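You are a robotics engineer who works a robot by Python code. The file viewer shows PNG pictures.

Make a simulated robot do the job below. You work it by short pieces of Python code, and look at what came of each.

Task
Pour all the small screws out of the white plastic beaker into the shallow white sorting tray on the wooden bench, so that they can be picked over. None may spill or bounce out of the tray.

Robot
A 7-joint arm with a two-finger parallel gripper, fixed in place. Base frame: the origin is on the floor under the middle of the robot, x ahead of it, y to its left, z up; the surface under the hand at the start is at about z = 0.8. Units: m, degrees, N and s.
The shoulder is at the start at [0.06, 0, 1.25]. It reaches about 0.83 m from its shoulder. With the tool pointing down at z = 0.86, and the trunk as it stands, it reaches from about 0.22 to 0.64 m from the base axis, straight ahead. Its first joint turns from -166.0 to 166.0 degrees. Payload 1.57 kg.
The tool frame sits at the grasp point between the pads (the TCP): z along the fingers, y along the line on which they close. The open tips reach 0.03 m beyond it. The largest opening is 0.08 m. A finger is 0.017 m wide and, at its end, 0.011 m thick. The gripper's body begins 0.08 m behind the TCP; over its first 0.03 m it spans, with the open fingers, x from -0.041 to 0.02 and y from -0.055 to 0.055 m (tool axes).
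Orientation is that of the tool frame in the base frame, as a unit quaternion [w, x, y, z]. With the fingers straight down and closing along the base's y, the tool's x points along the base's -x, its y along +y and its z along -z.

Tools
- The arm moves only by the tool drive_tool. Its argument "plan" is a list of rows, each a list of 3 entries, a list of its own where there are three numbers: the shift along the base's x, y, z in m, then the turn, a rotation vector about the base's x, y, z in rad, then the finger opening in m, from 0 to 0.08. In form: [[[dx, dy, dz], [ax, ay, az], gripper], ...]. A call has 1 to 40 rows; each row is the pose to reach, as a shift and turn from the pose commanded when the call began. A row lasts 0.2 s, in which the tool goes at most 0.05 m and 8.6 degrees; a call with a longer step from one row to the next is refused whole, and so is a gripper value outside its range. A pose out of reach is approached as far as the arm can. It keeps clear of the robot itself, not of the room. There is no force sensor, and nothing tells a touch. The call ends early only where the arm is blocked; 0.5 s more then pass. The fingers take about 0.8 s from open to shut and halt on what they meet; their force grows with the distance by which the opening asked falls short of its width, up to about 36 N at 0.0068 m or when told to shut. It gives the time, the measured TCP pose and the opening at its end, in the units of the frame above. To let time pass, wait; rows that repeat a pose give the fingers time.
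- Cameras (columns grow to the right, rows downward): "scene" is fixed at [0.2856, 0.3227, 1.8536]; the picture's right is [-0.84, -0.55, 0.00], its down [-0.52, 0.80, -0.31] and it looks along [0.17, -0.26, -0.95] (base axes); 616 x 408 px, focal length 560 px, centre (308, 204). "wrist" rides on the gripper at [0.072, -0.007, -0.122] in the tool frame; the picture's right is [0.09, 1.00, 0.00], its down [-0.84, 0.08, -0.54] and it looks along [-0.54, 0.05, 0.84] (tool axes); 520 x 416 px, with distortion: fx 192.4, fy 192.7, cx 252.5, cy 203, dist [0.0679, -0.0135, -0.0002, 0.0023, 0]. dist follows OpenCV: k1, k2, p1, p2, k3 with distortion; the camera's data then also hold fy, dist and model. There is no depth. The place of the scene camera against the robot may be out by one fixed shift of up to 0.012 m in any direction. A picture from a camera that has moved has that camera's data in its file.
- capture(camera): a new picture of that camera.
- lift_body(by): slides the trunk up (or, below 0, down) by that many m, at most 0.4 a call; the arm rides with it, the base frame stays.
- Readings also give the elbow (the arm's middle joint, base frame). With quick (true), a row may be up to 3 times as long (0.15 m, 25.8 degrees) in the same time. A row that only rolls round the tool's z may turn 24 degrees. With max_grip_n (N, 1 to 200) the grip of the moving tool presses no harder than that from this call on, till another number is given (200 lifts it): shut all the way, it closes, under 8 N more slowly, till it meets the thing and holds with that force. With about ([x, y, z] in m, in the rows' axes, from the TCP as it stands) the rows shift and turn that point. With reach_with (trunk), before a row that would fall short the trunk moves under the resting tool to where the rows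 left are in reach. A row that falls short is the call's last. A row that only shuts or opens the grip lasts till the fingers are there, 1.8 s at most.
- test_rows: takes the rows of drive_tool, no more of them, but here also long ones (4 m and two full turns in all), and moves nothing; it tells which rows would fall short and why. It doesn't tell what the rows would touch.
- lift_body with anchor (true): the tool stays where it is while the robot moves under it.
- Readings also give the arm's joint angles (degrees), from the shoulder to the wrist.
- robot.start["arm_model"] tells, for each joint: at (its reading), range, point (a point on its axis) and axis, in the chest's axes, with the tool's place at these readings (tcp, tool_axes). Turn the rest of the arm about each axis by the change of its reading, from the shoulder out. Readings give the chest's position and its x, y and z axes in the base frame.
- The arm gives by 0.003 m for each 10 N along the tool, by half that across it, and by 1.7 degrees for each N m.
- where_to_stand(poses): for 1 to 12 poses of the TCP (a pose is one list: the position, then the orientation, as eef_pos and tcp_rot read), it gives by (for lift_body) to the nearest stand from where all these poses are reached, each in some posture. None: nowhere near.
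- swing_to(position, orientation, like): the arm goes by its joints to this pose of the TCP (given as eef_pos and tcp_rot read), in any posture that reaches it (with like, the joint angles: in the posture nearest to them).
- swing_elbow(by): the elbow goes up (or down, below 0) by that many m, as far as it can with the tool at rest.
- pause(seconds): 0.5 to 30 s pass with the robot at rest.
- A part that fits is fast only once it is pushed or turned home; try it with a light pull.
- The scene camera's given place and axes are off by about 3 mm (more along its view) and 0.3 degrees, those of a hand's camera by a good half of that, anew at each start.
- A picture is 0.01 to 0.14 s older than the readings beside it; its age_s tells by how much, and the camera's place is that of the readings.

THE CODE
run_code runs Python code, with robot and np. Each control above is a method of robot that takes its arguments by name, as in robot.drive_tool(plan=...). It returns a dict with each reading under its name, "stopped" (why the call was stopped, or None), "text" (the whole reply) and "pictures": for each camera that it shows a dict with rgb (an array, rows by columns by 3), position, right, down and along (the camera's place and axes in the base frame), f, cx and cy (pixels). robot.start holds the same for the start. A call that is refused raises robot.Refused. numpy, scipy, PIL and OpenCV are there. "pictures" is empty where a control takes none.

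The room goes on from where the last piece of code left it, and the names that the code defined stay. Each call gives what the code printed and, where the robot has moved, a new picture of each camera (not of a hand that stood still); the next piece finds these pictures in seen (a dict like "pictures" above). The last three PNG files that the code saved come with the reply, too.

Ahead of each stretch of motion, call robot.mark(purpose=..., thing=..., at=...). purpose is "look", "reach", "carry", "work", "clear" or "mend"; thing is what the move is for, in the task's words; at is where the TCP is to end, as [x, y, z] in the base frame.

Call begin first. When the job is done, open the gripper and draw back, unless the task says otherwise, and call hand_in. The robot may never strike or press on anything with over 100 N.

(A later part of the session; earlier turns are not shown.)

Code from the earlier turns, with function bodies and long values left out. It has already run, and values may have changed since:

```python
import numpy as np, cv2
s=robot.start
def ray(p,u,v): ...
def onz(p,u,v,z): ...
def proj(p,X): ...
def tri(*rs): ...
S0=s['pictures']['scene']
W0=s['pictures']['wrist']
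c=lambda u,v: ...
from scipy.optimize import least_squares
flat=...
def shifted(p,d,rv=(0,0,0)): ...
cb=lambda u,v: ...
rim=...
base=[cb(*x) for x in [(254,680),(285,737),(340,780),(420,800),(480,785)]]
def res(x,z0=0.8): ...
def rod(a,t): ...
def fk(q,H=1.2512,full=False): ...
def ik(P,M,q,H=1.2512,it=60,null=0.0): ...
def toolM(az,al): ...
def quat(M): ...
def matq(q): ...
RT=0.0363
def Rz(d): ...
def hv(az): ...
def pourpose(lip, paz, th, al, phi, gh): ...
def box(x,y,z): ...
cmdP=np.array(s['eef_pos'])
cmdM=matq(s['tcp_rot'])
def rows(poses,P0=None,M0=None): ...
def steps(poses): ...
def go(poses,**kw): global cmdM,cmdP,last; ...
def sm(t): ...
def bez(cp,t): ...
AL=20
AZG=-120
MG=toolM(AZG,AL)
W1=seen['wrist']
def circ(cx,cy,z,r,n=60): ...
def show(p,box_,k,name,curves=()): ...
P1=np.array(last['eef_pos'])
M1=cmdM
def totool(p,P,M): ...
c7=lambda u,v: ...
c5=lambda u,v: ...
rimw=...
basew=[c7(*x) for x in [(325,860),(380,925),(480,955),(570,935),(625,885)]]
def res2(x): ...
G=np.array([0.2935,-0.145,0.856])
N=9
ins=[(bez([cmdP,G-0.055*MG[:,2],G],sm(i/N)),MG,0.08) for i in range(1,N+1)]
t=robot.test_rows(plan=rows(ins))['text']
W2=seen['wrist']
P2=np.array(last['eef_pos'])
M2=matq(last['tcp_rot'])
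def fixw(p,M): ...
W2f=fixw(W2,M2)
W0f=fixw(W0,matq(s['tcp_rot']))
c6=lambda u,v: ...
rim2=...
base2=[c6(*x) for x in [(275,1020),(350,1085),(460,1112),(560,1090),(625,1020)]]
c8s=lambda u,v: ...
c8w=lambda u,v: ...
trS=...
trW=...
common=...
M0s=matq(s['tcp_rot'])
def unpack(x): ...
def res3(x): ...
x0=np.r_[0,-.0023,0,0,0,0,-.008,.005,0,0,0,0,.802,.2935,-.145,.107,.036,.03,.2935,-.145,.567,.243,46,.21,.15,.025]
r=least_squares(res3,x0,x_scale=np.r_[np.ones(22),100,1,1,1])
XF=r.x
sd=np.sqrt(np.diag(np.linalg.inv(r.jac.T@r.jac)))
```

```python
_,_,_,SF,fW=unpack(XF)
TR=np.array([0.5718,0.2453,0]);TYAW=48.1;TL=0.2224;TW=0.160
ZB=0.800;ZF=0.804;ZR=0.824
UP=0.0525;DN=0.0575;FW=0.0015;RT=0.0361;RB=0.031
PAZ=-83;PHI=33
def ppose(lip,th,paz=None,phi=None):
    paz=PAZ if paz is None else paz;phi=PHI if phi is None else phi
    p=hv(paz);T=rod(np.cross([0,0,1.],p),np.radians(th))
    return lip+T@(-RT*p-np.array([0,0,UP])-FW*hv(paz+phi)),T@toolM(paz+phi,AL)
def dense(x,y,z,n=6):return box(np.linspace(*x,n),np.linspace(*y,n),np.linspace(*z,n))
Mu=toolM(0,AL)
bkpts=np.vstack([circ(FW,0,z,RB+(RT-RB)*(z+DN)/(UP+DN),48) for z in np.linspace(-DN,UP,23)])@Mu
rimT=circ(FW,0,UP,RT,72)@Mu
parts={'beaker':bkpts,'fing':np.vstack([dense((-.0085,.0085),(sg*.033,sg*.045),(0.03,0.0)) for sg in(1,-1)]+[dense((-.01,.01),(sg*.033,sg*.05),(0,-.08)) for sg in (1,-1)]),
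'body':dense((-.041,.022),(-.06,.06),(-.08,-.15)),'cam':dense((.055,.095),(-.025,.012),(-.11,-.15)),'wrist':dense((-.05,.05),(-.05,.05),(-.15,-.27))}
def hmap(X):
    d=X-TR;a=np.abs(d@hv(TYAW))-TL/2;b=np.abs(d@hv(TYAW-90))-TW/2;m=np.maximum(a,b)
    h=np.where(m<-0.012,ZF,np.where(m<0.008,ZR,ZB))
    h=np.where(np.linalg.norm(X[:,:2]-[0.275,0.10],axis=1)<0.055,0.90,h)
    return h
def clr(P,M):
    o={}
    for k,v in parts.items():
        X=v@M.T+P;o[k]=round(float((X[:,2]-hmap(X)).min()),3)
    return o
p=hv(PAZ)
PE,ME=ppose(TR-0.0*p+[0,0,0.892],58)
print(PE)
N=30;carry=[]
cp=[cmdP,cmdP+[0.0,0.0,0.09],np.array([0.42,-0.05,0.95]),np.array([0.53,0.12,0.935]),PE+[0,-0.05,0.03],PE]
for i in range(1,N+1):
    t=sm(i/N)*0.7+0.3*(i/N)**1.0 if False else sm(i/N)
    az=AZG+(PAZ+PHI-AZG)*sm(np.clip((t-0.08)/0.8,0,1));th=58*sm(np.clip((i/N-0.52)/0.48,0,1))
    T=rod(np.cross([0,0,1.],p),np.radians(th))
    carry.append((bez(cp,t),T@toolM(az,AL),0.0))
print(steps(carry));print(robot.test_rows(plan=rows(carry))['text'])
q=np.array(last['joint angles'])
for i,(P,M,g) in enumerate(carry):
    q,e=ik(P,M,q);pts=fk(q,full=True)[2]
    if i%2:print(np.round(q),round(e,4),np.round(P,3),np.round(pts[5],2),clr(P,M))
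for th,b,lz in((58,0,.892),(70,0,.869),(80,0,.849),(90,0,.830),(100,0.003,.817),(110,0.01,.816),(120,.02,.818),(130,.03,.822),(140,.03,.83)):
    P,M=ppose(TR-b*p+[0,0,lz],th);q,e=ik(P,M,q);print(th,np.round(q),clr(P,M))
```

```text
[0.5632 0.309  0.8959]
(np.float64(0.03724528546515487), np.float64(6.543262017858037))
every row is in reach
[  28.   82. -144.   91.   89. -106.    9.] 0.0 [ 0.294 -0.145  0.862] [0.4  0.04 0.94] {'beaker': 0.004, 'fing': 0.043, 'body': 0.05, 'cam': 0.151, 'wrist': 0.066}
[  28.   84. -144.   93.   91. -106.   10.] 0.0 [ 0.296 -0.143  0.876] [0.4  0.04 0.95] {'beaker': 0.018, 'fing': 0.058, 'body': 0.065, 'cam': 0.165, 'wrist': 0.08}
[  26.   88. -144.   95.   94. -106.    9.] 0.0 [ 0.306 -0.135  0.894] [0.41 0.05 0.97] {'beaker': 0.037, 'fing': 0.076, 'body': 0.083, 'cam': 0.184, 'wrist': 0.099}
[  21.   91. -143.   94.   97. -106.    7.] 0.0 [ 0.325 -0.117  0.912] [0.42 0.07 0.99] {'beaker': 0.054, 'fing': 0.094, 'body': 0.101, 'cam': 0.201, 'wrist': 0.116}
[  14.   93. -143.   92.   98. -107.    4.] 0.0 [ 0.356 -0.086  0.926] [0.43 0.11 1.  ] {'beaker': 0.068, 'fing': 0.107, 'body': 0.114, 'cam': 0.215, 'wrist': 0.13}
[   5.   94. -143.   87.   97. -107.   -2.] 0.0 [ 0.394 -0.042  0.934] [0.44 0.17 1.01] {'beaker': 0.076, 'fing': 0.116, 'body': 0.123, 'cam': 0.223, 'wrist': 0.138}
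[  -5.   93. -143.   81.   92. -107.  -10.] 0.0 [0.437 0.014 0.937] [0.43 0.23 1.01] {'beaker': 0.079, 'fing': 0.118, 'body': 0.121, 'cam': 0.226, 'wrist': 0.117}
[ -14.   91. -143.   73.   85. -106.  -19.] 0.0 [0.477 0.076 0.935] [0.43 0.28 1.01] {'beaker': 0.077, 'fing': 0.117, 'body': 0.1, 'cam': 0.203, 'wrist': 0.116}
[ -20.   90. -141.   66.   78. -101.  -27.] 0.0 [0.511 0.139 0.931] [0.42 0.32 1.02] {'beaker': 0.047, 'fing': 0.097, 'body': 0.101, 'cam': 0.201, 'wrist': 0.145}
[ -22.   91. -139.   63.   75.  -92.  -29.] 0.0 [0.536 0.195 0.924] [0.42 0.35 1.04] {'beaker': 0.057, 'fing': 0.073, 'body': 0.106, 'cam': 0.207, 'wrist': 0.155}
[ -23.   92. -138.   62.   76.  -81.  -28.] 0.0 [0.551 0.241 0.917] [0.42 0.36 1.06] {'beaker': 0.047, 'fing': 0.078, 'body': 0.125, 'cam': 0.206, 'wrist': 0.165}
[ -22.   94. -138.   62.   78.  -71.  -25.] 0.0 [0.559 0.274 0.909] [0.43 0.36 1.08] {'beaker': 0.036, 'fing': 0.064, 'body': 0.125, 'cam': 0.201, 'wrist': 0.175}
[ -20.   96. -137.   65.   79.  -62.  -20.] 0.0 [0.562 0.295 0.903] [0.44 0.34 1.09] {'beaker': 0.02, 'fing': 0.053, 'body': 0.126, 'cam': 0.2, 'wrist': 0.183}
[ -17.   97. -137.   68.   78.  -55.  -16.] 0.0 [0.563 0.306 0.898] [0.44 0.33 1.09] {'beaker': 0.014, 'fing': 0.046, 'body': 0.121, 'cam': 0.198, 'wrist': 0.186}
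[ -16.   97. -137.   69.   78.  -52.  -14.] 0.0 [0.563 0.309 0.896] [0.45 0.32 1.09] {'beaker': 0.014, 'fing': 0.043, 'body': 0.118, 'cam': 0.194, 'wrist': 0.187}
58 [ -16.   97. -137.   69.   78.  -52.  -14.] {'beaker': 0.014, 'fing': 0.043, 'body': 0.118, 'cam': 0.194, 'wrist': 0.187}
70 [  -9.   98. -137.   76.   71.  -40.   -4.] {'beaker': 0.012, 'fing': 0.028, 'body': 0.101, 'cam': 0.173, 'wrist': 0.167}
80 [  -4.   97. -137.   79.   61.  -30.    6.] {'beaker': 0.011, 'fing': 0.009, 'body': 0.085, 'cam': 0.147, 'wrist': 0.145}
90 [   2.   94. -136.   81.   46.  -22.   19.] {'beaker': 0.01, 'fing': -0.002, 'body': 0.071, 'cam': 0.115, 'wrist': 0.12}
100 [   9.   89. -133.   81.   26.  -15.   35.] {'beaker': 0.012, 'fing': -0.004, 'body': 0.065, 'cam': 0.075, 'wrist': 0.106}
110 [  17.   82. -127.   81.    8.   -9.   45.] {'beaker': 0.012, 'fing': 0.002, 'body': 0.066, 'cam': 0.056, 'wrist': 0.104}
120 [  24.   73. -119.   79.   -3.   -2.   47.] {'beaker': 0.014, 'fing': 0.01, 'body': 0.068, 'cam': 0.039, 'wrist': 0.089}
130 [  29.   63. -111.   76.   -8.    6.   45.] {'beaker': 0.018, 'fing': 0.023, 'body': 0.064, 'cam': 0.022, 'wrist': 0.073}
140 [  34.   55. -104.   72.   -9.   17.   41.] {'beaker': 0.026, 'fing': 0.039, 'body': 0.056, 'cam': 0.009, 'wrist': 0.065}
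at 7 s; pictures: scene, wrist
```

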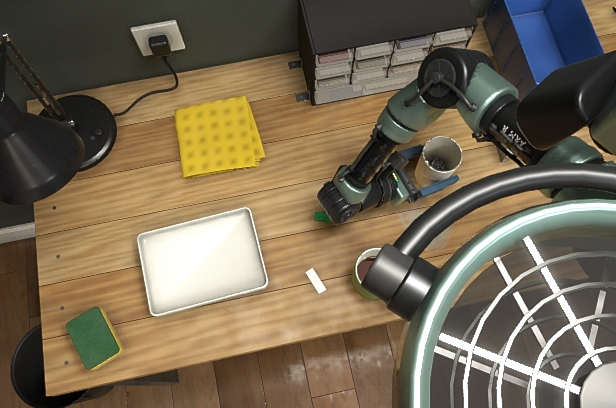

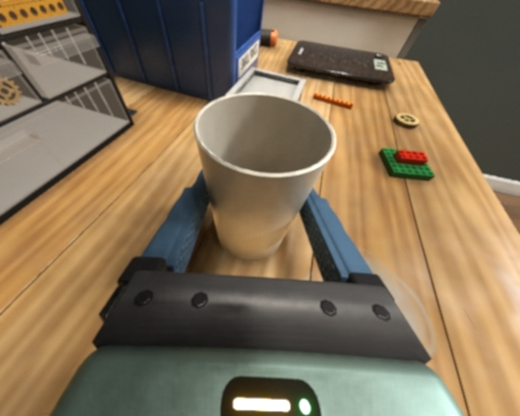

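```python
v_=hv(TYAW-90);u_=hv(TYAW)
prof=((58,0,.893),(70,0,.870),(80,0,.850),(90,0,.830),(100,0.003,.818),(110,0.01,.816),(120,.02,.818),(130,.03,.822),(140,.03,.83))
for paz,phi,dv,du in((-83,20,0.008,0),(-90,22,0.008,0),(-95,25,0.008,0.0),(-100,25,0.005,0),(-90,15,0.005,0)):
    print(paz,phi,dv,du);q=np.array([-16,92,-137,69,78,-52,-14.])
    for th,b,lz in prof:
        P,M=ppose(TR+dv*v_+du*u_-b*hv(paz)+[0,0,lz],th,paz,phi);q,e=ik(P,M,q);print('  ',th,np.round(q),round(e,3),list(clr(P,M).values()))
```

```text
-83 20 0.008 0
   58 [ -19.   94. -136.   52.  100.  -58.  -33.] 0.0 [0.015, 0.05, 0.135, 0.204, 0.209]
   70 [ -11.   96. -135.   62.  101.  -44.  -30.] 0.0 [0.013, 0.04, 0.12, 0.185, 0.189]
   80 [  -5.   96. -135.   67.  102.  -33.  -30.] 0.0 [0.012, 0.029, 0.106, 0.157, 0.178]
   90 [   1.   93. -134.   70.  106.  -23.  -36.] 0.0 [0.011, 0.019, 0.099, 0.126, 0.163]
   100 [   8.   89. -131.   70.  118.  -16.  -52.] 0.0 [0.014, 0.005, 0.094, 0.09, 0.121]
   110 [  15.   82. -122.   70.  130.  -16.  -73.] 0.0 [0.012, 0.01, 0.089, 0.068, 0.111]
   120 [  22.   72. -111.   68.  134.  -21.  -88.] 0.0 [0.014, 0.018, 0.086, 0.05, 0.095]
   130 [  26.   61. -100.   64.  137.  -29. -100.] 0.0 [0.018, 0.028, 0.082, 0.033, 0.079]
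   140 [  27.   52.  -88.   59.  138.  -39. -109.] 0.0 [0.026, 0.05, 0.07, 0.018, 0.068]
-90 22 0.008 0
   58 [ -22.   92. -136.   46.  100.  -60.  -29.] 0.0 [0.019, 0.049, 0.133, 0.203, 0.207]
   70 [ -13.   95. -136.   60.   98.  -46.  -22.] 0.0 [0.014, 0.039, 0.117, 0.183, 0.187]
   80 [  -6.   95. -136.   67.   95.  -34.  -18.] 0.0 [0.012, 0.028, 0.104, 0.156, 0.171]
   90 [  -0.   94. -136.   71.   91.  -22.  -14.] 0.0 [0.011, 0.018, 0.092, 0.125, 0.159]
   100 [   5.   92. -136.   74.   89.  -11.  -13.] 0.0 [0.014, 0.015, 0.089, 0.091, 0.118]
   110 [  12.   87. -131.   75.  100.   -5.  -30.] 0.0 [0.012, 0.014, 0.087, 0.065, 0.109]
   120 [  23.   73. -115.   74.  113.  -10.  -61.] 0.0 [0.014, 0.022, 0.084, 0.047, 0.093]
   130 [ 29.  58. -99.  71. 118. -19. -82.] 0.0 [0.018, 0.033, 0.079, 0.029, 0.082]
   140 [ 32.  46. -85.  68. 122. -29. -98.] 0.0 [0.026, 0.058, 0.068, 0.015, 0.071]
-95 25 0.008 0.0
   58 [ -23.   91. -136.   44.   98.  -61.  -25.] 0.0 [0.022, 0.048, 0.129, 0.201, 0.203]
   70 [ -14.   95. -136.   59.   93.  -47.  -14.] 0.0 [0.019, 0.038, 0.113, 0.181, 0.182]
   80 [  -8.   95. -136.   68.   87.  -35.   -6.] 0.0 [0.016, 0.027, 0.098, 0.154, 0.163]
   90 [  -2.   94. -137.   73.   75.  -24.    6.] 0.0 [0.015, 0.016, 0.083, 0.123, 0.147]
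   100 [   4.   92. -136.   76.   54.  -15.   25.] 0.0 [0.014, 0.014, 0.079, 0.082, 0.113]
   110 [  13.   86. -130.   78.   28.  -11.   43.] 0.0 [0.012, 0.022, 0.083, 0.057, 0.105]
   120 [  21.   77. -121.   78.   11.   -6.   49.] 0.0 [0.014, 0.033, 0.08, 0.045, 0.09]
   130 [  27.   67. -113.   77.    1.    0.   48.] 0.0 [0.018, 0.04, 0.077, 0.028, 0.08]
   140 [  33.   57. -105.   74.   -3.   10.   43.] 0.0 [0.026, 0.062, 0.069, 0.013, 0.075]
-100 25 0.005 0
   58 [ -26.   88. -136.   36.  100.  -64.  -25.] 0.0 [0.025, 0.048, 0.135, 0.201, 0.203]
   70 [ -16.   93. -136.   55.   95.  -49.  -12.] 0.0 [0.018, 0.038, 0.113, 0.181, 0.182]
   80 [  -9.   95. -136.   66.   87.  -38.   -1.] 0.0 [0.015, 0.027, 0.098, 0.154, 0.163]
   90 [  -3.   94. -137.   72.   72.  -27.   14.] 0.0 [0.014, 0.016, 0.079, 0.123, 0.147]
   100 [   3.   92. -136.   77.   48.  -19.   36.] 0.0 [0.014, 0.014, 0.073, 0.082, 0.113]
   110 [  11.   87. -131.   80.   20.  -16.   56.] 0.0 [0.012, 0.022, 0.078, 0.057, 0.097]
   120 [  19.   79. -123.   80.   -1.  -13.   67.] 0.0 [0.014, 0.033, 0.078, 0.04, 0.09]
   130 [  27.   66. -113.   79.  -18.   -7.   69.] 0.0 [0.018, 0.046, 0.077, 0.028, 0.08]
   140 [  35.   52. -102.   78.  -29.    3.   66.] 0.0 [0.026, 0.062, 0.069, 0.011, 0.075]
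-90 15 0.005 0
   58 [ -26.   87. -135.   31.  110.  -67.  -39.] 0.0 [0.017, 0.05, 0.141, 0.207, 0.216]
   70 [ -15.   93. -135.   50.  110.  -51.  -33.] 0.0 [0.013, 0.029, 0.126, 0.188, 0.197]
   80 [  -8.   94. -134.   59.  111.  -39.  -32.] 0.0 [0.012, 0.015, 0.113, 0.16, 0.182]
   90 [  -1.   92. -134.   64.  114.  -28.  -36.] 0.0 [0.011, 0.007, 0.102, 0.129, 0.17]
   100 [   6.   89. -131.   67.  121.  -20.  -46.] 0.0 [0.014, 0.006, 0.099, 0.092, 0.128]
   110 [  13.   84. -124.   69.  131.  -17.  -64.] 0.0 [0.012, 0.013, 0.096, 0.07, 0.112]
   120 [  20.   74. -114.   68.  135.  -19.  -79.] 0.0 [0.014, 0.018, 0.092, 0.053, 0.101]
   130 [  25.   63. -102.   65.  137.  -25.  -92.] 0.0 [0.018, 0.03, 0.088, 0.035, 0.083]
   140 [  28.   53.  -91.   62.  139.  -34. -103.] 0.0 [0.026, 0.048, 0.075, 0.02, 0.07]
at 7 s; pictures: none, as the robot has not moved
```

```python
PAZ=-89;PHI=21;p=hv(PAZ);L0=TR+0.010*v_
PE,ME=ppose(L0+[0,0,0.893],58)
N=30;carry=[]
cp=[cmdP,cmdP+[0.0,0.0,0.10],np.array([0.42,-0.05,0.95]),np.array([0.52,0.11,0.935]),PE+[-0.005,-0.06,0.025],PE]
for i in range(1,N+1):
    t=sm(i/N)
    az=AZG+(PAZ+PHI-AZG)*sm(np.clip((t-0.06)/0.7,0,1));th=58*sm(np.clip((i/N-0.48)/0.52,0,1))
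    T=rod(np.cross([0,0,1.],p),np.radians(th))
    carry.append((bez(cp,t),T@toolM(az,AL),0.0))
pp=[ppose(L0-b*p+[0,0,lz],th)+(0.0,) for th,b,lz in prof[1:]]
t=robot.test_rows(plan=rows(carry+pp))['text'];print(steps(carry),t)
q=np.array(last['joint angles']);ok=True
for i,(P,M,g) in enumerate(carry+pp):
    q,e=ik(P,M,q);cl=clr(P,M)
    if i>3 and (e>1e-3 or min(cl.values())<0.009):ok=False
    if i%3==2 or i>=N:print(np.round(q),round(e,4),np.round(P,3),list(cl.values()))
if ok and 'every row' in t:
    robot.mark(purpose="carry",thing="white plastic beaker",at=[float(x) for x in PE])
    go(carry)
```

```text
(np.float64(0.03656714993352196), np.float64(5.561034407188273)) every row is in reach
[  28.   83. -144.   93.   90. -106.   10.] 0.0 [ 0.294 -0.144  0.869] [0.012, 0.051, 0.058, 0.158, 0.074]
[  26.   88. -144.   95.   94. -106.    9.] 0.0 [ 0.306 -0.135  0.898] [0.04, 0.079, 0.086, 0.187, 0.102]
[  18.   93. -143.   95.   98. -106.    6.] 0.0 [ 0.338 -0.104  0.923] [0.066, 0.105, 0.112, 0.213, 0.128]
[   5.   94. -143.   89.   96. -107.   -1.] 0.0 [ 0.393 -0.045  0.937] [0.079, 0.118, 0.126, 0.226, 0.141]
[  -9.   92. -143.   77.   90. -107.  -14.] 0.0 [0.456 0.039 0.937] [0.08, 0.119, 0.107, 0.227, 0.118]
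[ -19.   90. -141.   62.   84. -100.  -26.] 0.0 [0.512 0.13  0.93 ] [0.046, 0.086, 0.105, 0.205, 0.133]
[ -26.   88. -139.   44.   88.  -89.  -34.] 0.0 [0.55  0.209 0.919] [0.05, 0.084, 0.112, 0.226, 0.173]
[ -28.   87. -138.   36.   96.  -77.  -37.] 0.0 [0.57  0.264 0.909] [0.04, 0.066, 0.131, 0.221, 0.194]
[ -24.   90. -137.   42.  101.  -65.  -33.] 0.0 [0.577 0.294 0.9  ] [0.026, 0.054, 0.137, 0.21, 0.206]
[ -22.   92. -137.   46.  102.  -60.  -31.] 0.0 [0.578 0.303 0.897] [0.019, 0.05, 0.134, 0.204, 0.208]
[ -13.   95. -137.   59.  101.  -46.  -25.] 0.0 [0.578 0.301 0.887] [0.014, 0.04, 0.119, 0.184, 0.188]
[  -7.   96. -136.   66.   99.  -34.  -22.] 0.0 [0.578 0.297 0.878] [0.012, 0.029, 0.105, 0.157, 0.173]
[  -1.   94. -136.   70.   98.  -22.  -21.] 0.0 [0.578 0.291 0.868] [0.012, 0.018, 0.093, 0.125, 0.16]
[   5.   92. -135.   72.  102.  -12.  -27.] 0.0 [0.578 0.287 0.864] [0.014, 0.016, 0.091, 0.092, 0.119]
[  14.   85. -127.   73.  114.   -8.  -49.] 0.0 [0.578 0.285 0.869] [0.012, 0.024, 0.088, 0.066, 0.11]
[  23.   73. -114.   72.  122.  -13.  -71.] 0.0 [0.578 0.285 0.877] [0.014, 0.025, 0.085, 0.048, 0.094]
[  28.   59. -100.   70.  125.  -21.  -88.] 0.0 [0.578 0.285 0.884] [0.018, 0.033, 0.08, 0.034, 0.083]
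[  31.   48.  -87.   66.  128.  -31. -101.] 0.0 [0.578 0.274 0.894] [0.026, 0.063, 0.069, 0.015, 0.072]
t: 13.6
eef_pos: [0.5781, 0.3041, 0.8989]
tcp_rot: [-0.048, 0.753, -0.629, 0.188]
finger_gap: 0.0699
joint angles: [-15.6, 84.3, -113.0, 46.8, 78.0, -69.9, -30.5]
elbow: [0.3399, 0.1103, 1.2069]
joints allow a turn about the tool's z of: [210.0, -140.0]
trunk travel left (down, up): [-0.625, 0.365]
chest position: [0.0002, -0.0005, 1.2473]
chest axes: [[1.0, 0.0, 0.0003], [0.0, 1.0, 0.0002], [-0.0003, -0.0002, 1.0]] 
stopped: None
err [0.0005 0.0011 0.0019] [ 0.3002 -0.2288 -0.0135]
at 14 s; pictures: scene, wrist
```

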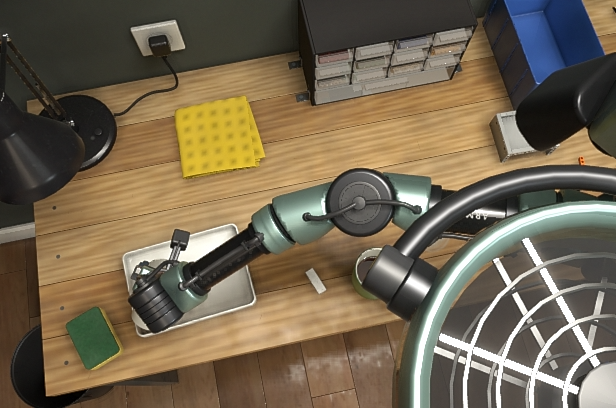

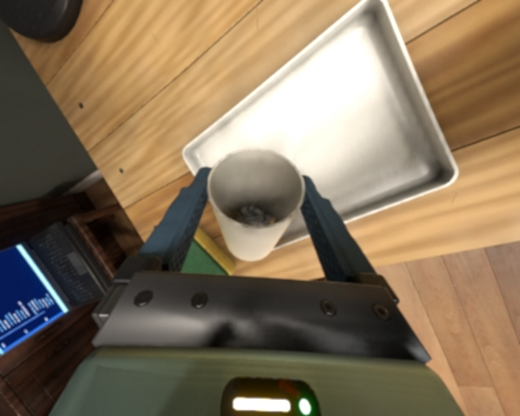

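```python
W3=seen['wrist'];S3=seen['scene'];P3=np.array(last['eef_pos']);M3=matq(last['tcp_rot'])
W3f=fW(W3,M3);S3f=shifted(S3,XF[6:9],XF[9:12])
show(W3f,(185,130,335,280),8,'w3.png')
show(W3f,(0,0,520,416),3,'w3full.png')
show(S3f,(105,205,275,350),8,'s3.png')
```

```text
at 14 s; pictures: w3.png, w3full.png, s3.png
```

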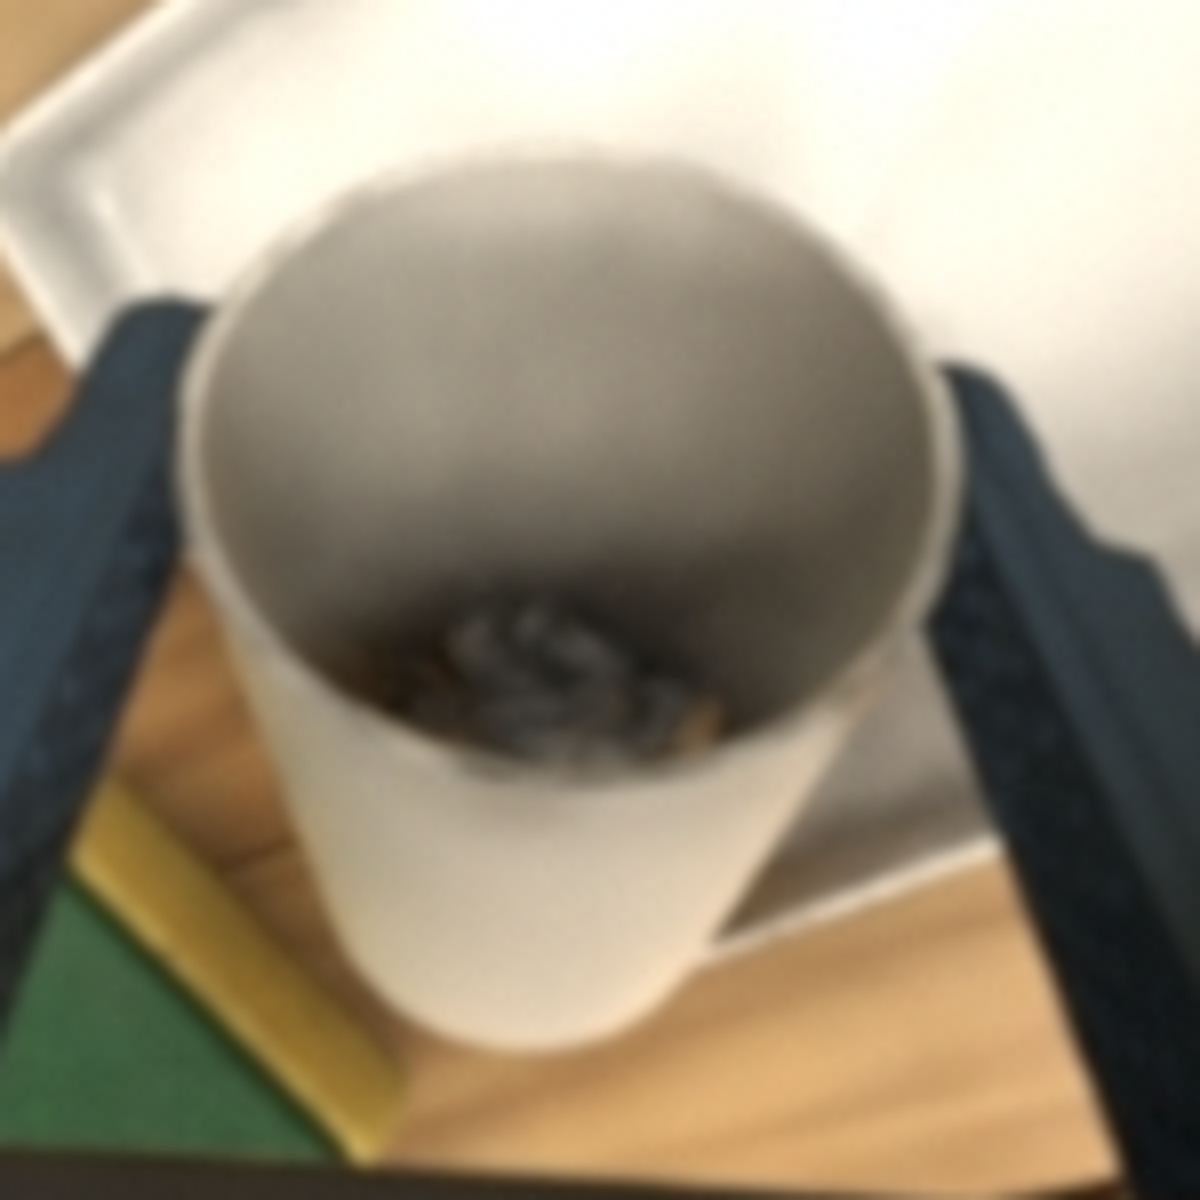

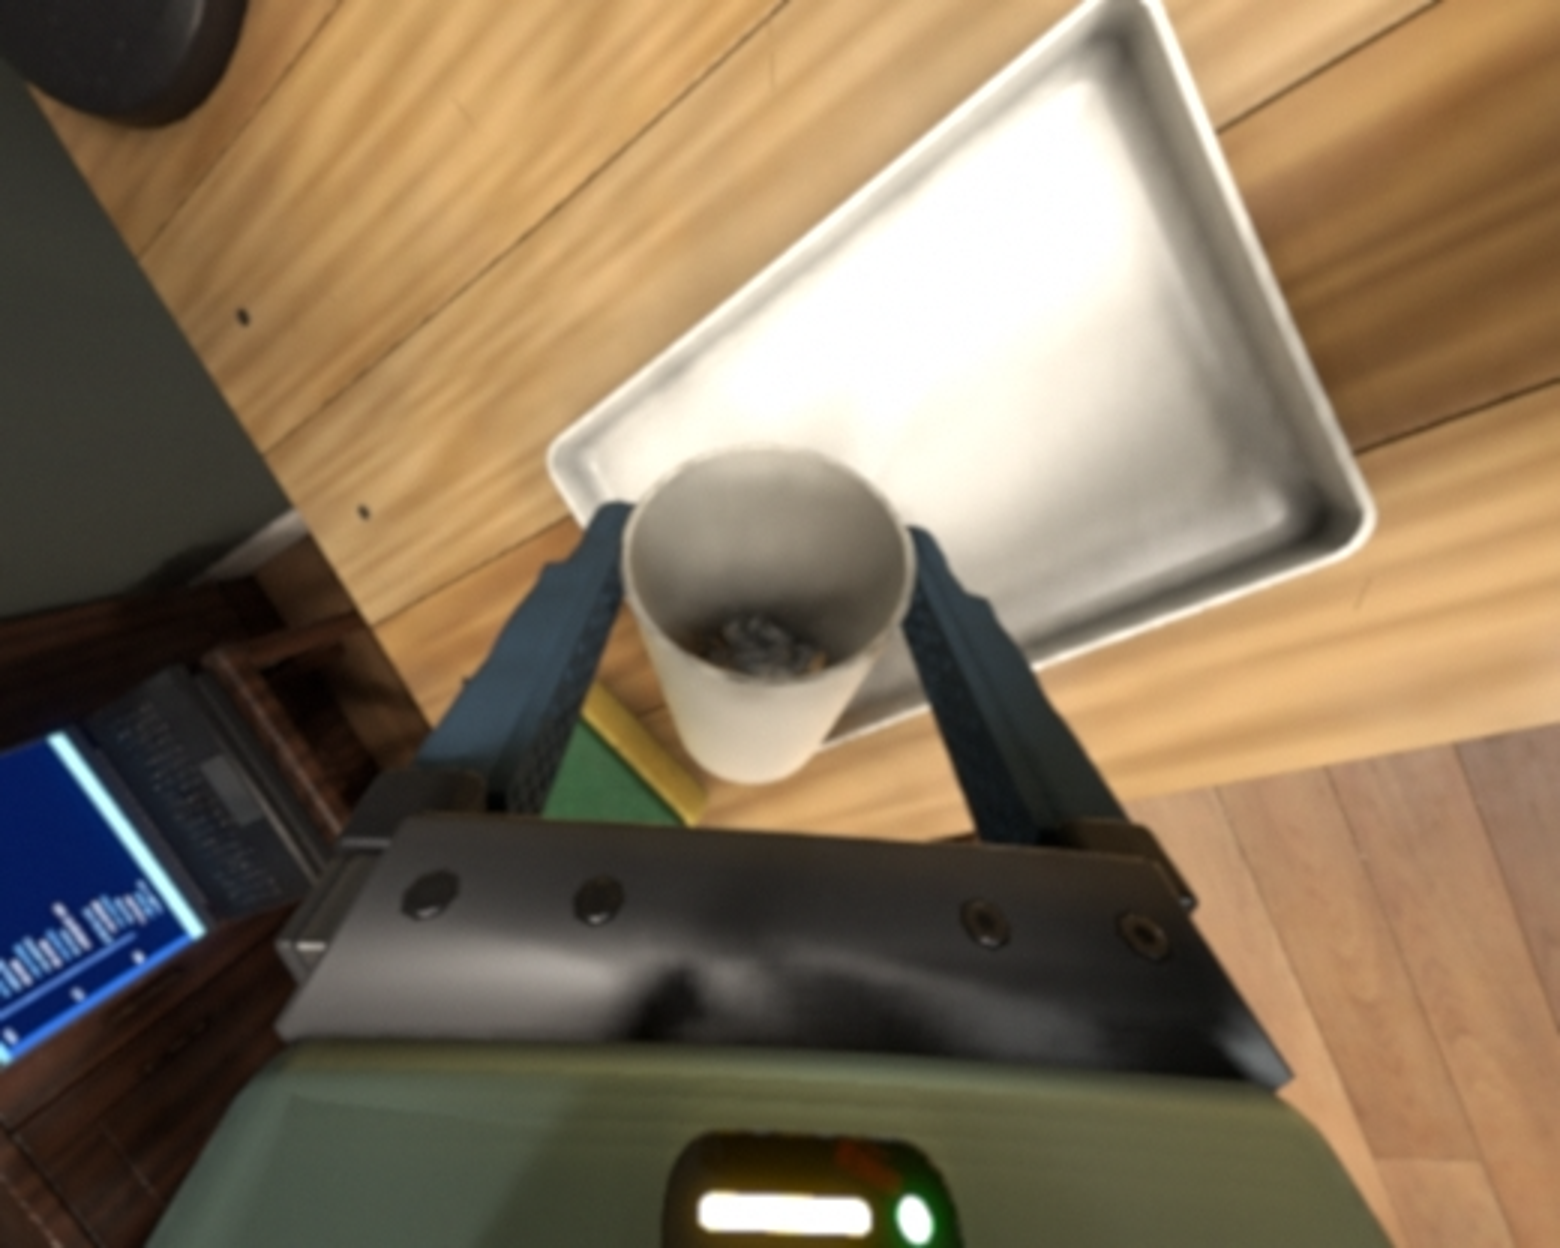

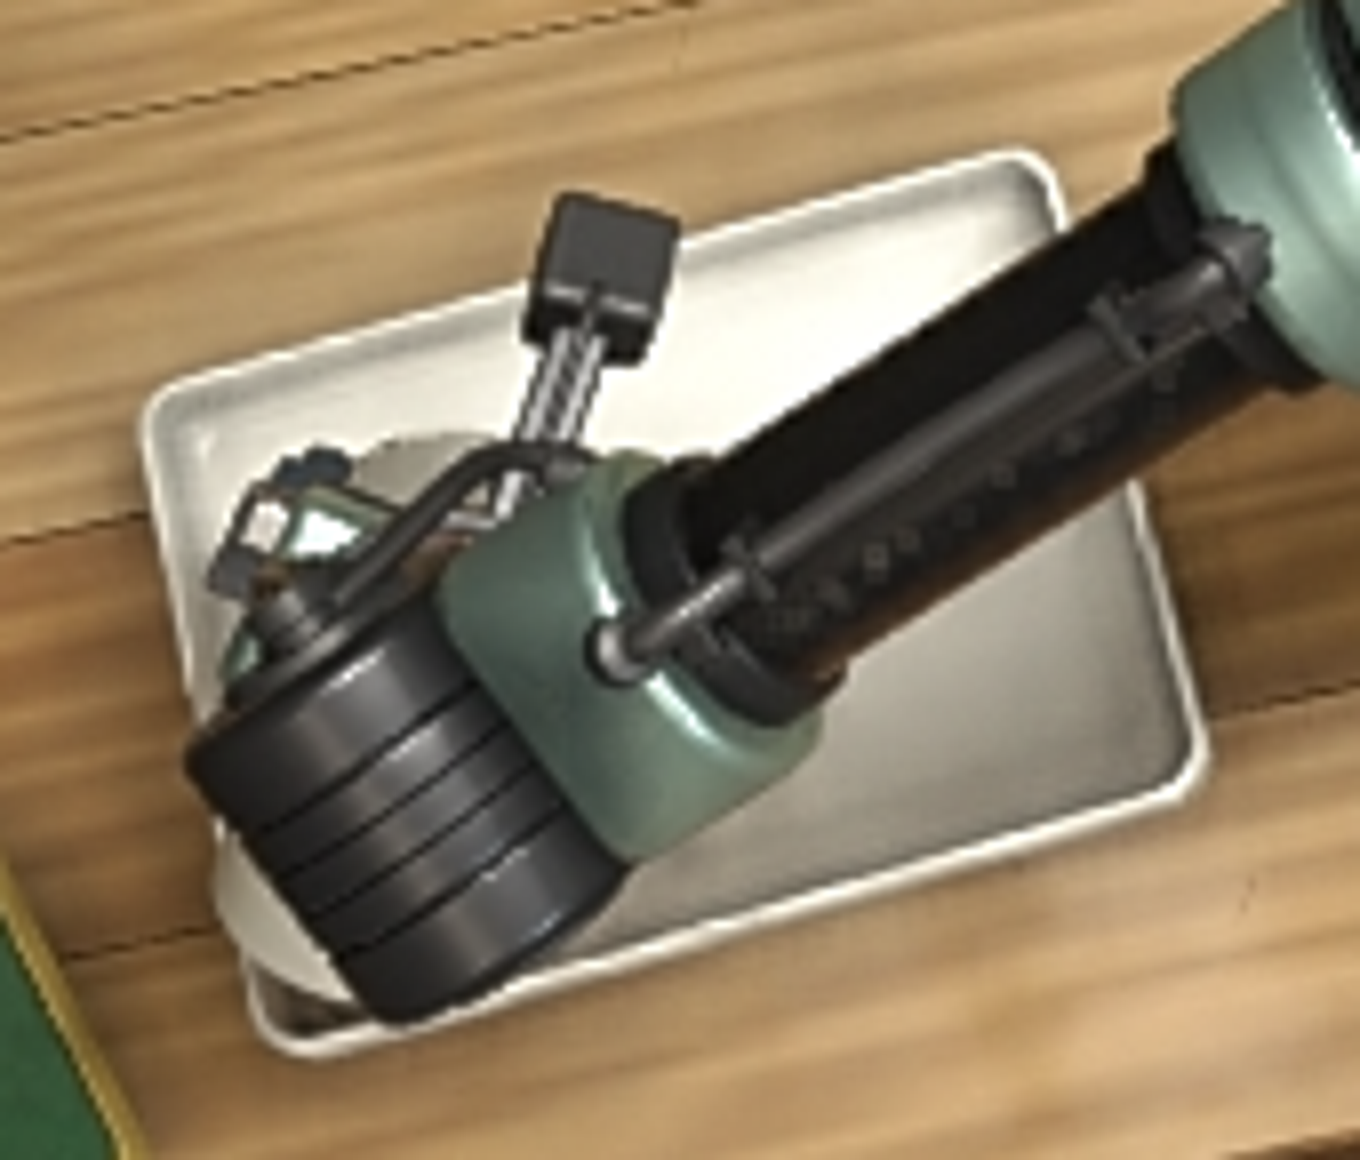

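```python
c83=lambda u,v:(185+(u+.5)/8-.5,130+(v+.5)/8-.5)
rim3=[c83(*x) for x in [(178,450),(205,325),(290,230),(420,160),(560,138),(700,160),(850,245),(935,360),(963,470),(935,600),(830,710),(700,775),(580,792),(440,765),(300,685),(205,565)]]
base3=[c83(*x) for x in [(350,960),(420,1025),(530,1055),(630,1025),(690,970)]]
side3=[c83(*x) for x in [(235,650),(290,810),(325,905),(850,725),(785,835),(720,935)]]
def bkcurve(C,a,zrel,n=360):
    e1=np.cross(a,[1,0,0.]);e1/=np.linalg.norm(e1);e2=np.cross(a,e1);t=np.linspace(0,2*np.pi,n)
    r_=RT+(RT-RB)*zrel/0.11
    return C+a*zrel+r_*(np.outer(np.cos(t),e1)+np.outer(np.sin(t),e2))
def planer(cam,pts,C,a,rr):
    o=[]
    for pt in pts:
        O,d=ray(cam,*pt);X=O+d*((C-O)@a)/(d@a);o.append(np.linalg.norm(X-C)-rr)
    return o
def fitbk(cam,P,M,rimp,basep,x0):
    def f(x):
        C=P+M@x[:3];a=M@np.array([np.cos(x[3]),np.sin(x[4]),-np.sin(x[3])]);a/=np.linalg.norm(a)
        return np.r_[planer(cam,rimp,C,a,RT+.0003),planer(cam,basep,C-0.11*a,a,RB)]/.0005
    r=least_squares(f,x0);x=r.x
    a=np.array([np.cos(x[3]),np.sin(x[4]),-np.sin(x[3])]);a/=np.linalg.norm(a)
    print('rim centre in tool',x[:3],'pitch',np.degrees(x[3:]),np.round(r.fun,1));return x[:3],a
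Ct,at=fitbk(W3f,P3,M3,rim3,base3,[0.01,0,0,0.5,0])
C3=P3+M3@Ct;a3=M3@at;print(C3,a3,'tilt',np.degrees(np.arccos(a3[2])))
B3=bkcurve(C3,a3,-0.11);print('base centre',C3-0.11*a3,'lowest',B3[B3[:,2].argmin()])
print('check before');fitbk(fW(W2,M2),P2,M2,rim2,base2,[0.05,0,-0.02,0.35,0])
c8t=lambda u,v:(105+(u+.5)/8-.5,205+(v+.5)/8-.5)
trS3={0:[(220,372),(480,298),(960,163)],1:[(1060,215),(1150,530),(1192,700)],2:[(450,1012),(800,908),(1120,812)],3:[(152,480),(185,660),(250,990)]}
trW3={0:[(620,415),(850,215),(1070,20)],1:[(1165,30),(1260,240),(1352,460)],2:[(1300,570),(1080,650),(860,730)],3:[(570,498)]}
def rt_(x):
    tx,ty,ya,z,L,Wd=x;u=hv(ya);v=hv(ya-90);r=[]
    for cam,tr,cc,sg in((S3f,trS3,c8t,.002),(W3f,trW3,c,.001)):
        for k,pts in tr.items():
            for p_ in pts:
                d=onz(cam,*cc(*p_),z)-[tx,ty,0];r.append([d@v-Wd/2,-d@u-L/2,-d@v-Wd/2,d@u-L/2][k]/sg)
    return r
r=least_squares(rt_,[.57,.28,48,.82,.222,.16]);print(r.x,np.round(r.fun,1),'moved',r.x[:2]-TR[:2],np.linalg.norm(r.x[:2]-TR[:2]));TX=r.x
for a,b in(((163,624),(243,317)),((174,770),(364,512))):print(tri(ray(SF,*c(*a)),ray(W3f,*c(*b))))
print(tri(ray(fW(W0,M0s),*c(947,785)),ray(W3f,*c(243,317))))
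```

```text
rim centre in tool [0.0045 0.0009 0.0052] pitch [26.463  -1.7667] [-0.3  0.2 -0.8 -0.3  0.6  0.9  0.2 -0.6 -0.4 -0.1 -0.9  0.3  1.   0.3
 -0.4 -0.4  0.3 -0.1  0.4 -0.   0. ]
[0.5796 0.2987 0.8948] [-0.0006 -0.7841  0.6206] tilt 51.63678695515343
base centre [0.5797 0.385  0.8266] lowest [0.5794 0.3658 0.8023]
check before
rim centre in tool [ 0.0499  0.001  -0.0156] pitch [19.836  0.192] [-1.  -0.2  0.3  1.1 -1.1  0.5 -0.7 -0.5 -0.4  0.4  0.7  0.1 -0.6  1.4
 -0.6 -0.9  0.9  0.8]
[ 0.564   0.2877 49.7738  0.827   0.218   0.1543] [ 3.5  3.3  2.9 -1.7 -1.3 -1.8 -0.6 -0.4 -0.2  2.1  2.5  2.8 -4.8 -1.1
  1.1  0.   1.6  0.8  0.7  0.5 -0.5 -3.7] moved [-0.0078  0.0424] 0.04307220284972421
(array([0.8886, 0.3193, 0.7901]), [np.float64(0.0011580378330434409), np.float64(0.0011580378330435606)])
(array([0.8152, 0.3916, 0.7915]), [np.float64(0.0022756835073684876), np.float64(0.002275683507368456)])
(array([0.8996, 0.3232, 0.7847]), [np.float64(0.0025569395108272354), np.float64(0.0025569395108275047)])
at 14 s; pictures: none, as the robot has not moved
```

```python
TR=np.array([TX[0],TX[1],0]);TYAW=TX[2];TL=0.22;TW=0.157;u_=hv(TYAW);v_=hv(TYAW-90)
def bkpose(Cc,ac,P,M):
    C=P+M@Cc;a=M@ac;B=bkcurve(C,a,-0.11);return C,a,B[B[:,2].argmin()]
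C_,a_,foot0=bkpose(Ct,at,cmdP,cmdM);print(C_,a_,foot0)
axr=np.cross(a_,[0,0,1.]);axr/=np.linalg.norm(axr)
N=10;mv=[]
for i in range(1,N+1):
    t=sm(i/N);T=rod(axr,np.radians(12*sm(np.clip((i/N-0.3)/0.7,0,1))))
    f=foot0+np.array([-0.018,-0.075,0])*t+[0,0,0.003*min(1,i/2)]
    mv.append((f+T@(cmdP-foot0),T@cmdM,0.0))
t=robot.test_rows(plan=rows(mv))['text'];print(steps(mv),t,mv[-1][0])
if 'every row' in t:
    robot.mark(purpose="mend",thing="white plastic beaker",at=[float(x) for x in mv[-1][0]])
    go(mv,max_grip_n=200)
```

```text
[0.5791 0.2976 0.8929] [ 0.0021 -0.7808  0.6247] [0.5791 0.3641 0.8   ]
(np.float64(0.009422377883631605), np.float64(2.553935860058306)) every row is in reach [0.5595 0.2495 0.9106]
t: 16.2
eef_pos: [0.5591, 0.2484, 0.9093]
tcp_rot: [0.033, 0.755, -0.603, 0.255]
finger_gap: 0.0698
joint angles: [-11.5, 87.7, -117.8, 58.3, 75.8, -79.5, -26.7]
elbow: [0.3503, 0.0871, 1.2258]
joints allow a turn about the tool's z of: [200.0, -140.0]
trunk travel left (down, up): [-0.625, 0.365]
chest position: [0.0003, -0.0002, 1.2495]
chest axes: [[1.0, 0.0, -0.0002], [0.0, 1.0, 0.0], [0.0002, 0.0, 1.0]] 
stopped: None
err [-0.0004 -0.0011 -0.0013] [-0.113 -0.208  0.309]
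at 16 s; pictures: scene, wrist
```

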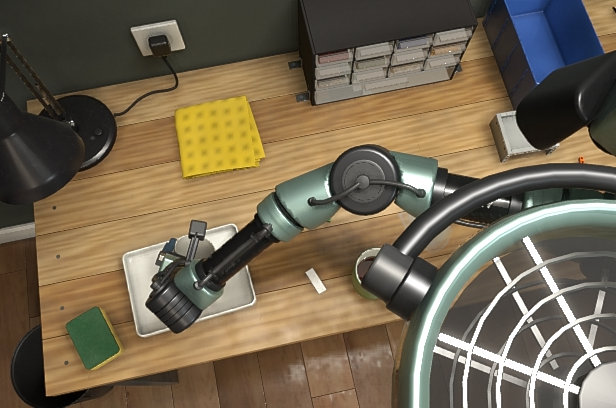

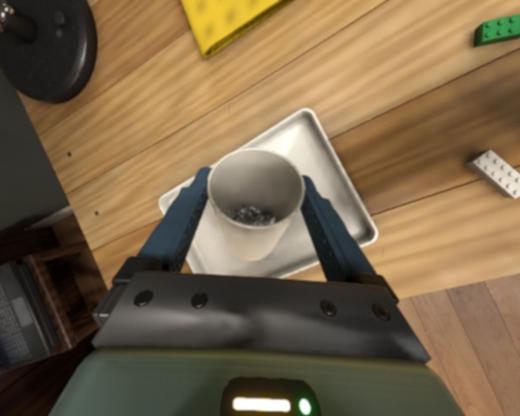

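```python
W4=seen['wrist'];P4=np.array(last['eef_pos']);M4=matq(last['tcp_rot']);W4f=fW(W4,M4)
C4=P4+M4@Ct;a4=M4@at
show(W4f,(185,130,335,280),8,'w4.png',[bkcurve(C4,a4,0,60),bkcurve(C4,a4,-.11,60)])
show(W4f,(145,90,395,290),6,'w4tray.png')
print(bkpose(Ct,at,P4,M4))
```

```text
(array([0.5606, 0.2423, 0.9065]), array([ 0.0023, -0.6323,  0.7747]), array([0.5607, 0.2878, 0.8017]))
at 16 s; pictures: w4.png, w4tray.png
```

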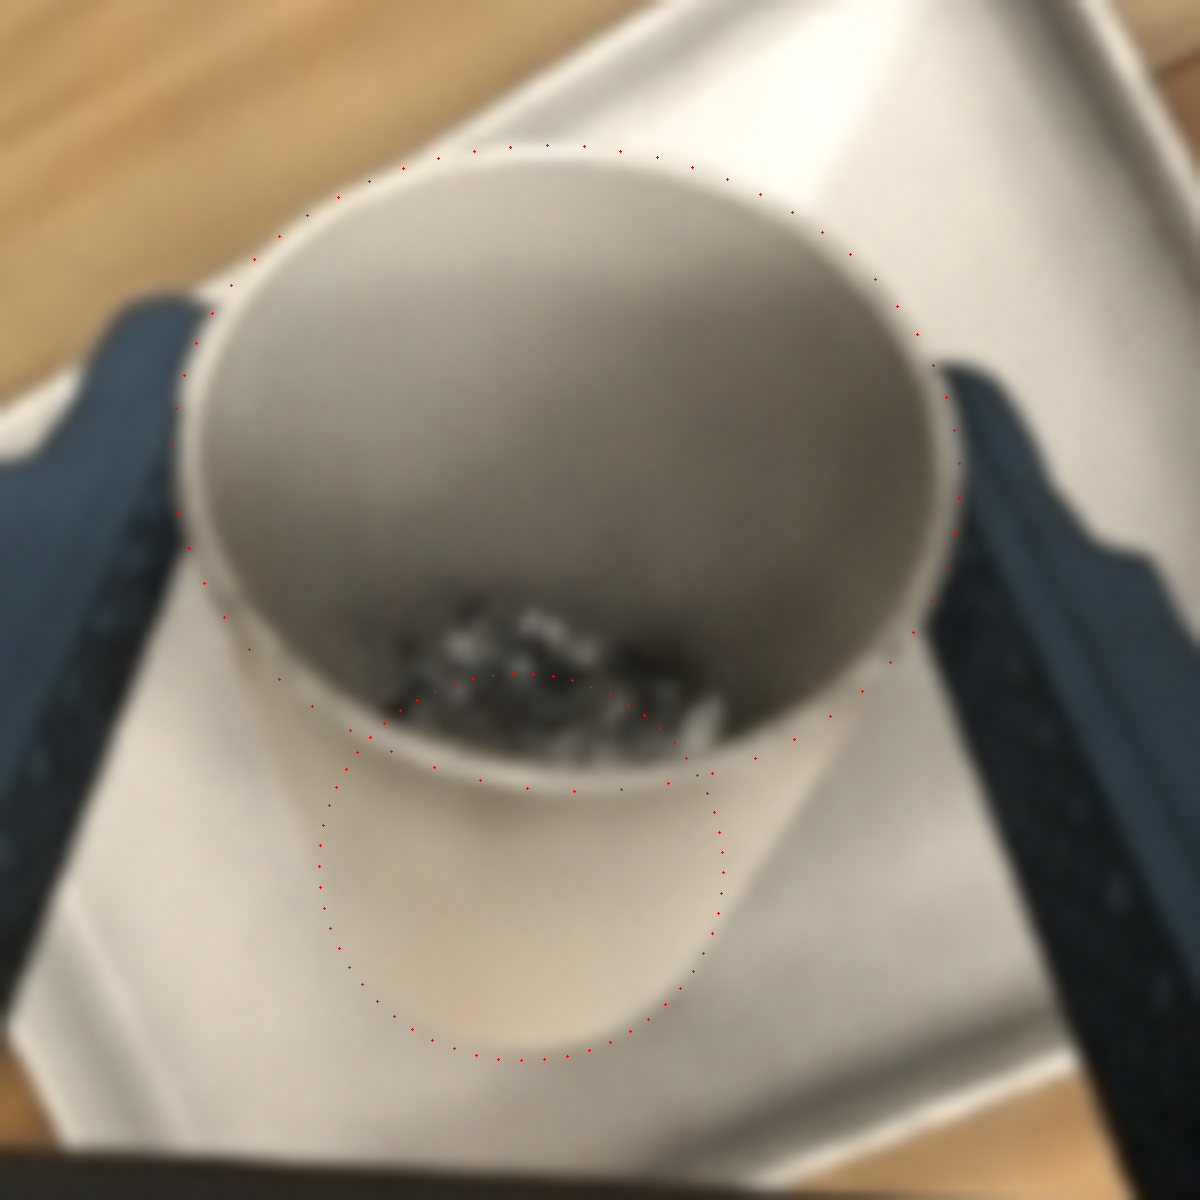

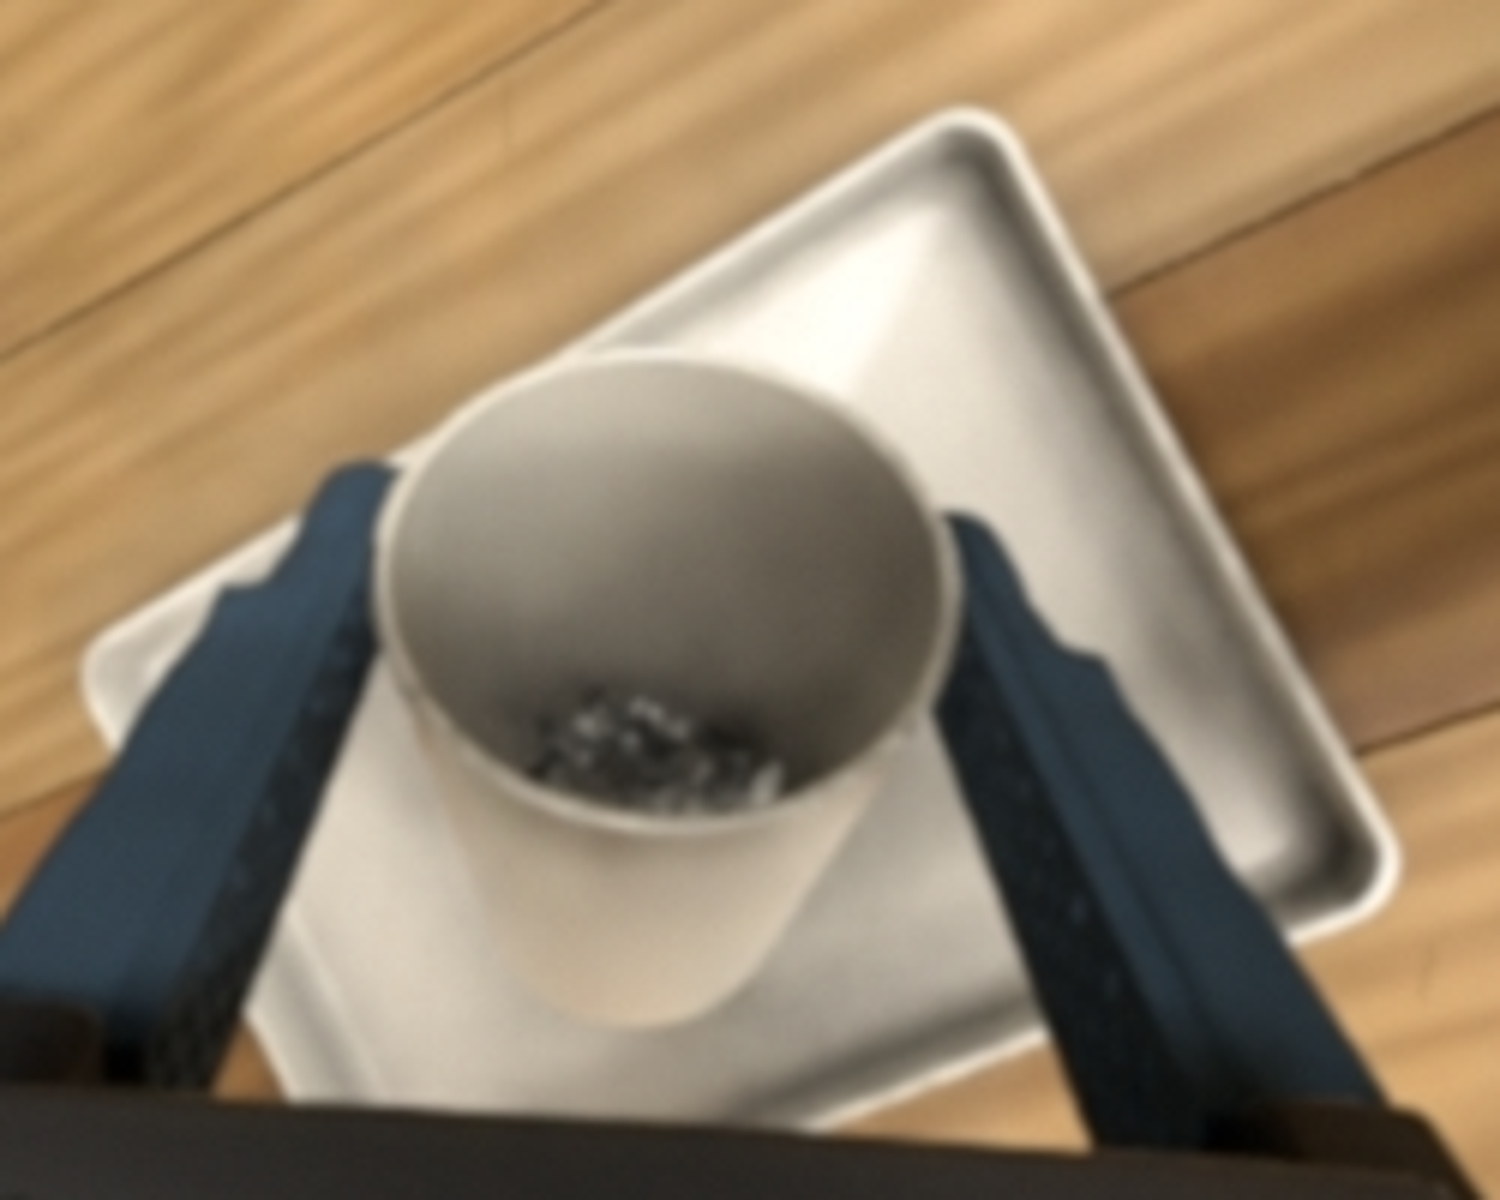

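```python
at2=at.copy();at2[1]*=0.5;at2/=np.linalg.norm(at2)
C_,a_,foot0=bkpose(Ct,at2,cmdP,cmdM)
axr=np.cross(a_,[0,0,1.]);tilt=np.arcsin(np.linalg.norm(axr));axr/=np.linalg.norm(axr)
Mup=rod(axr,tilt)@cmdM;az0=np.degrees(np.arctan2(Mup[1,2],Mup[0,2]));print(np.degrees(tilt),az0,foot0)
AZ2=-22;bc0=C_-0.11*a_;bc1=np.array([0.556,0.300,0])
N=16;mv=[]
for i in range(1,N+1):
    t=sm(i/N);M=Rz((AZ2-az0)*t*0)@rod(axr,tilt*t)@cmdM
    a=M@at2;M=rod(a,np.radians((AZ2-az0)*t))@M
    C,a,f=bkpose(Ct,at2,np.zeros(3),M);bc=C-0.11*a
    zf=foot0[2]+(0.8005-foot0[2])*sm(np.clip((i/N-0.6)/0.4,0,1))
    xy=bc0*(1-t)+bc1*t
    mv.append((np.array([xy[0]-bc[0],xy[1]-bc[1],zf-f[2]]),M,0.0))
t=robot.test_rows(plan=rows(mv))['text'];print(steps(mv),t,mv[-1][0])
q=np.array(last['joint angles'])
for P,M,g in mv[1::2]:
    q,e=ik(P,M,q);pts=fk(q,full=True)[2];print(np.round(q),round(e,4),np.round(P,3),np.round(pts[3],2),np.round(pts[5],2))
if 'every row' in t:
    robot.mark(purpose="mend",thing="white plastic beaker",at=[float(x) for x in mv[-1][0]])
    go(mv)
```

```text
39.665887201359446 -68.31077410888797 [0.5621 0.2897 0.8033]
(np.float64(0.005261674775213916), np.float64(5.686155019096761)) every row is in reach [0.5503 0.3034 0.9088]
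[ -13.   88. -118.   58.   75.  -80.  -27.] 0.0 [0.559 0.251 0.912] [0.35 0.09 1.22] [0.48 0.34 1.1 ]
[ -15.   87. -120.   59.   70.  -82.  -27.] 0.0 [0.558 0.257 0.914] [0.34 0.1  1.22] [0.46 0.35 1.09]
[ -18.   87. -122.   59.   65.  -84.  -29.] 0.0 [0.556 0.265 0.916] [0.34 0.12 1.22] [0.44 0.36 1.08]
[ -20.   85. -124.   60.   58.  -86.  -32.] 0.0 [0.555 0.275 0.917] [0.33 0.13 1.21] [0.41 0.38 1.06]
[ -22.   84. -126.   61.   52.  -87.  -37.] 0.0 [0.553 0.285 0.917] [0.32 0.14 1.2 ] [0.39 0.38 1.04]
[ -23.   83. -127.   62.   47.  -88.  -42.] 0.0 [0.552 0.295 0.914] [0.32 0.14 1.2 ] [0.38 0.38 1.02]
[ -24.   82. -128.   63.   44.  -87.  -46.] 0.0 [0.551 0.301 0.91 ] [0.32 0.14 1.19] [0.37 0.38 1.01]
[ -24.   82. -128.   63.   42.  -87.  -48.] 0.0 [0.55  0.303 0.909] [0.32 0.14 1.19] [0.36 0.38 1.01]
t: 20.1
eef_pos: [0.5507, 0.3041, 0.9092]
tcp_rot: [0.097, 0.833, -0.171, 0.518]
finger_gap: 0.0692
joint angles: [-22.4, 80.1, -124.4, 63.6, 38.8, -89.1, -49.5]
elbow: [0.3202, 0.135, 1.1796]
joints allow a turn about the tool's z of: [260.0, -130.0]
trunk travel left (down, up): [-0.625, 0.365]
chest position: [-0.0007, 0.0005, 1.2482]
chest axes: [[1.0, 0.0, 0.0001], [0.0, 1.0, 0.0001], [-0.0001, -0.0001, 1.0]] 
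stopped: None
err [0.0004 0.0007 0.0004] [-0.0068 -0.0355 -0.2104]
at 20 s; pictures: scene, wrist
```

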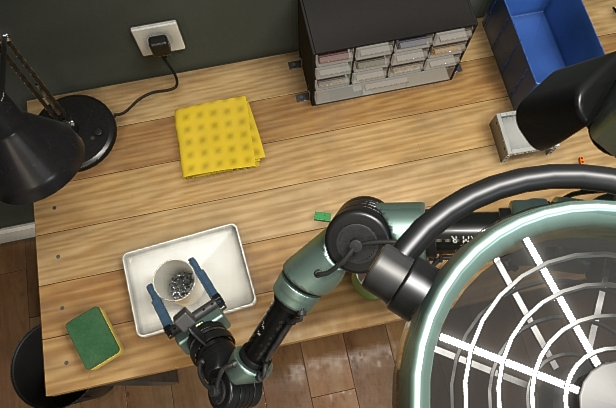

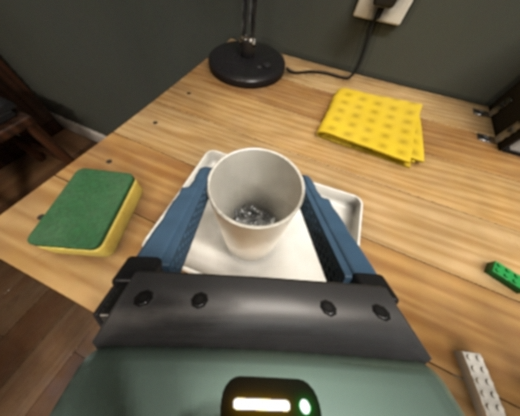

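```python
W5=seen['wrist'];P5=np.array(last['eef_pos']);M5=matq(last['tcp_rot']);W5f=fW(W5,M5);S5f=shifted(seen['scene'],XF[6:9],XF[9:12])
C5=P5+M5@Ct;a5=M5@at;print(bkpose(Ct,at,P5,M5))
show(W5f,(185,130,335,280),8,'w5.png',[bkcurve(C5,a5,0,60),bkcurve(C5,a5,-.11,60)])
show(W5f,(130,130,380,290),6,'w5tray.png')
show(S5f,(115,215,265,350),8,'s5.png',[bkcurve(C5,a5,0,60),bkcurve(C5,a5,-.11,60)])
```

```text
(array([0.5564, 0.3007, 0.9109]), array([0.0053, 0.0143, 0.9999]), array([0.5665, 0.3282, 0.8004]))
at 20 s; pictures: w5.png, w5tray.png, s5.png
```

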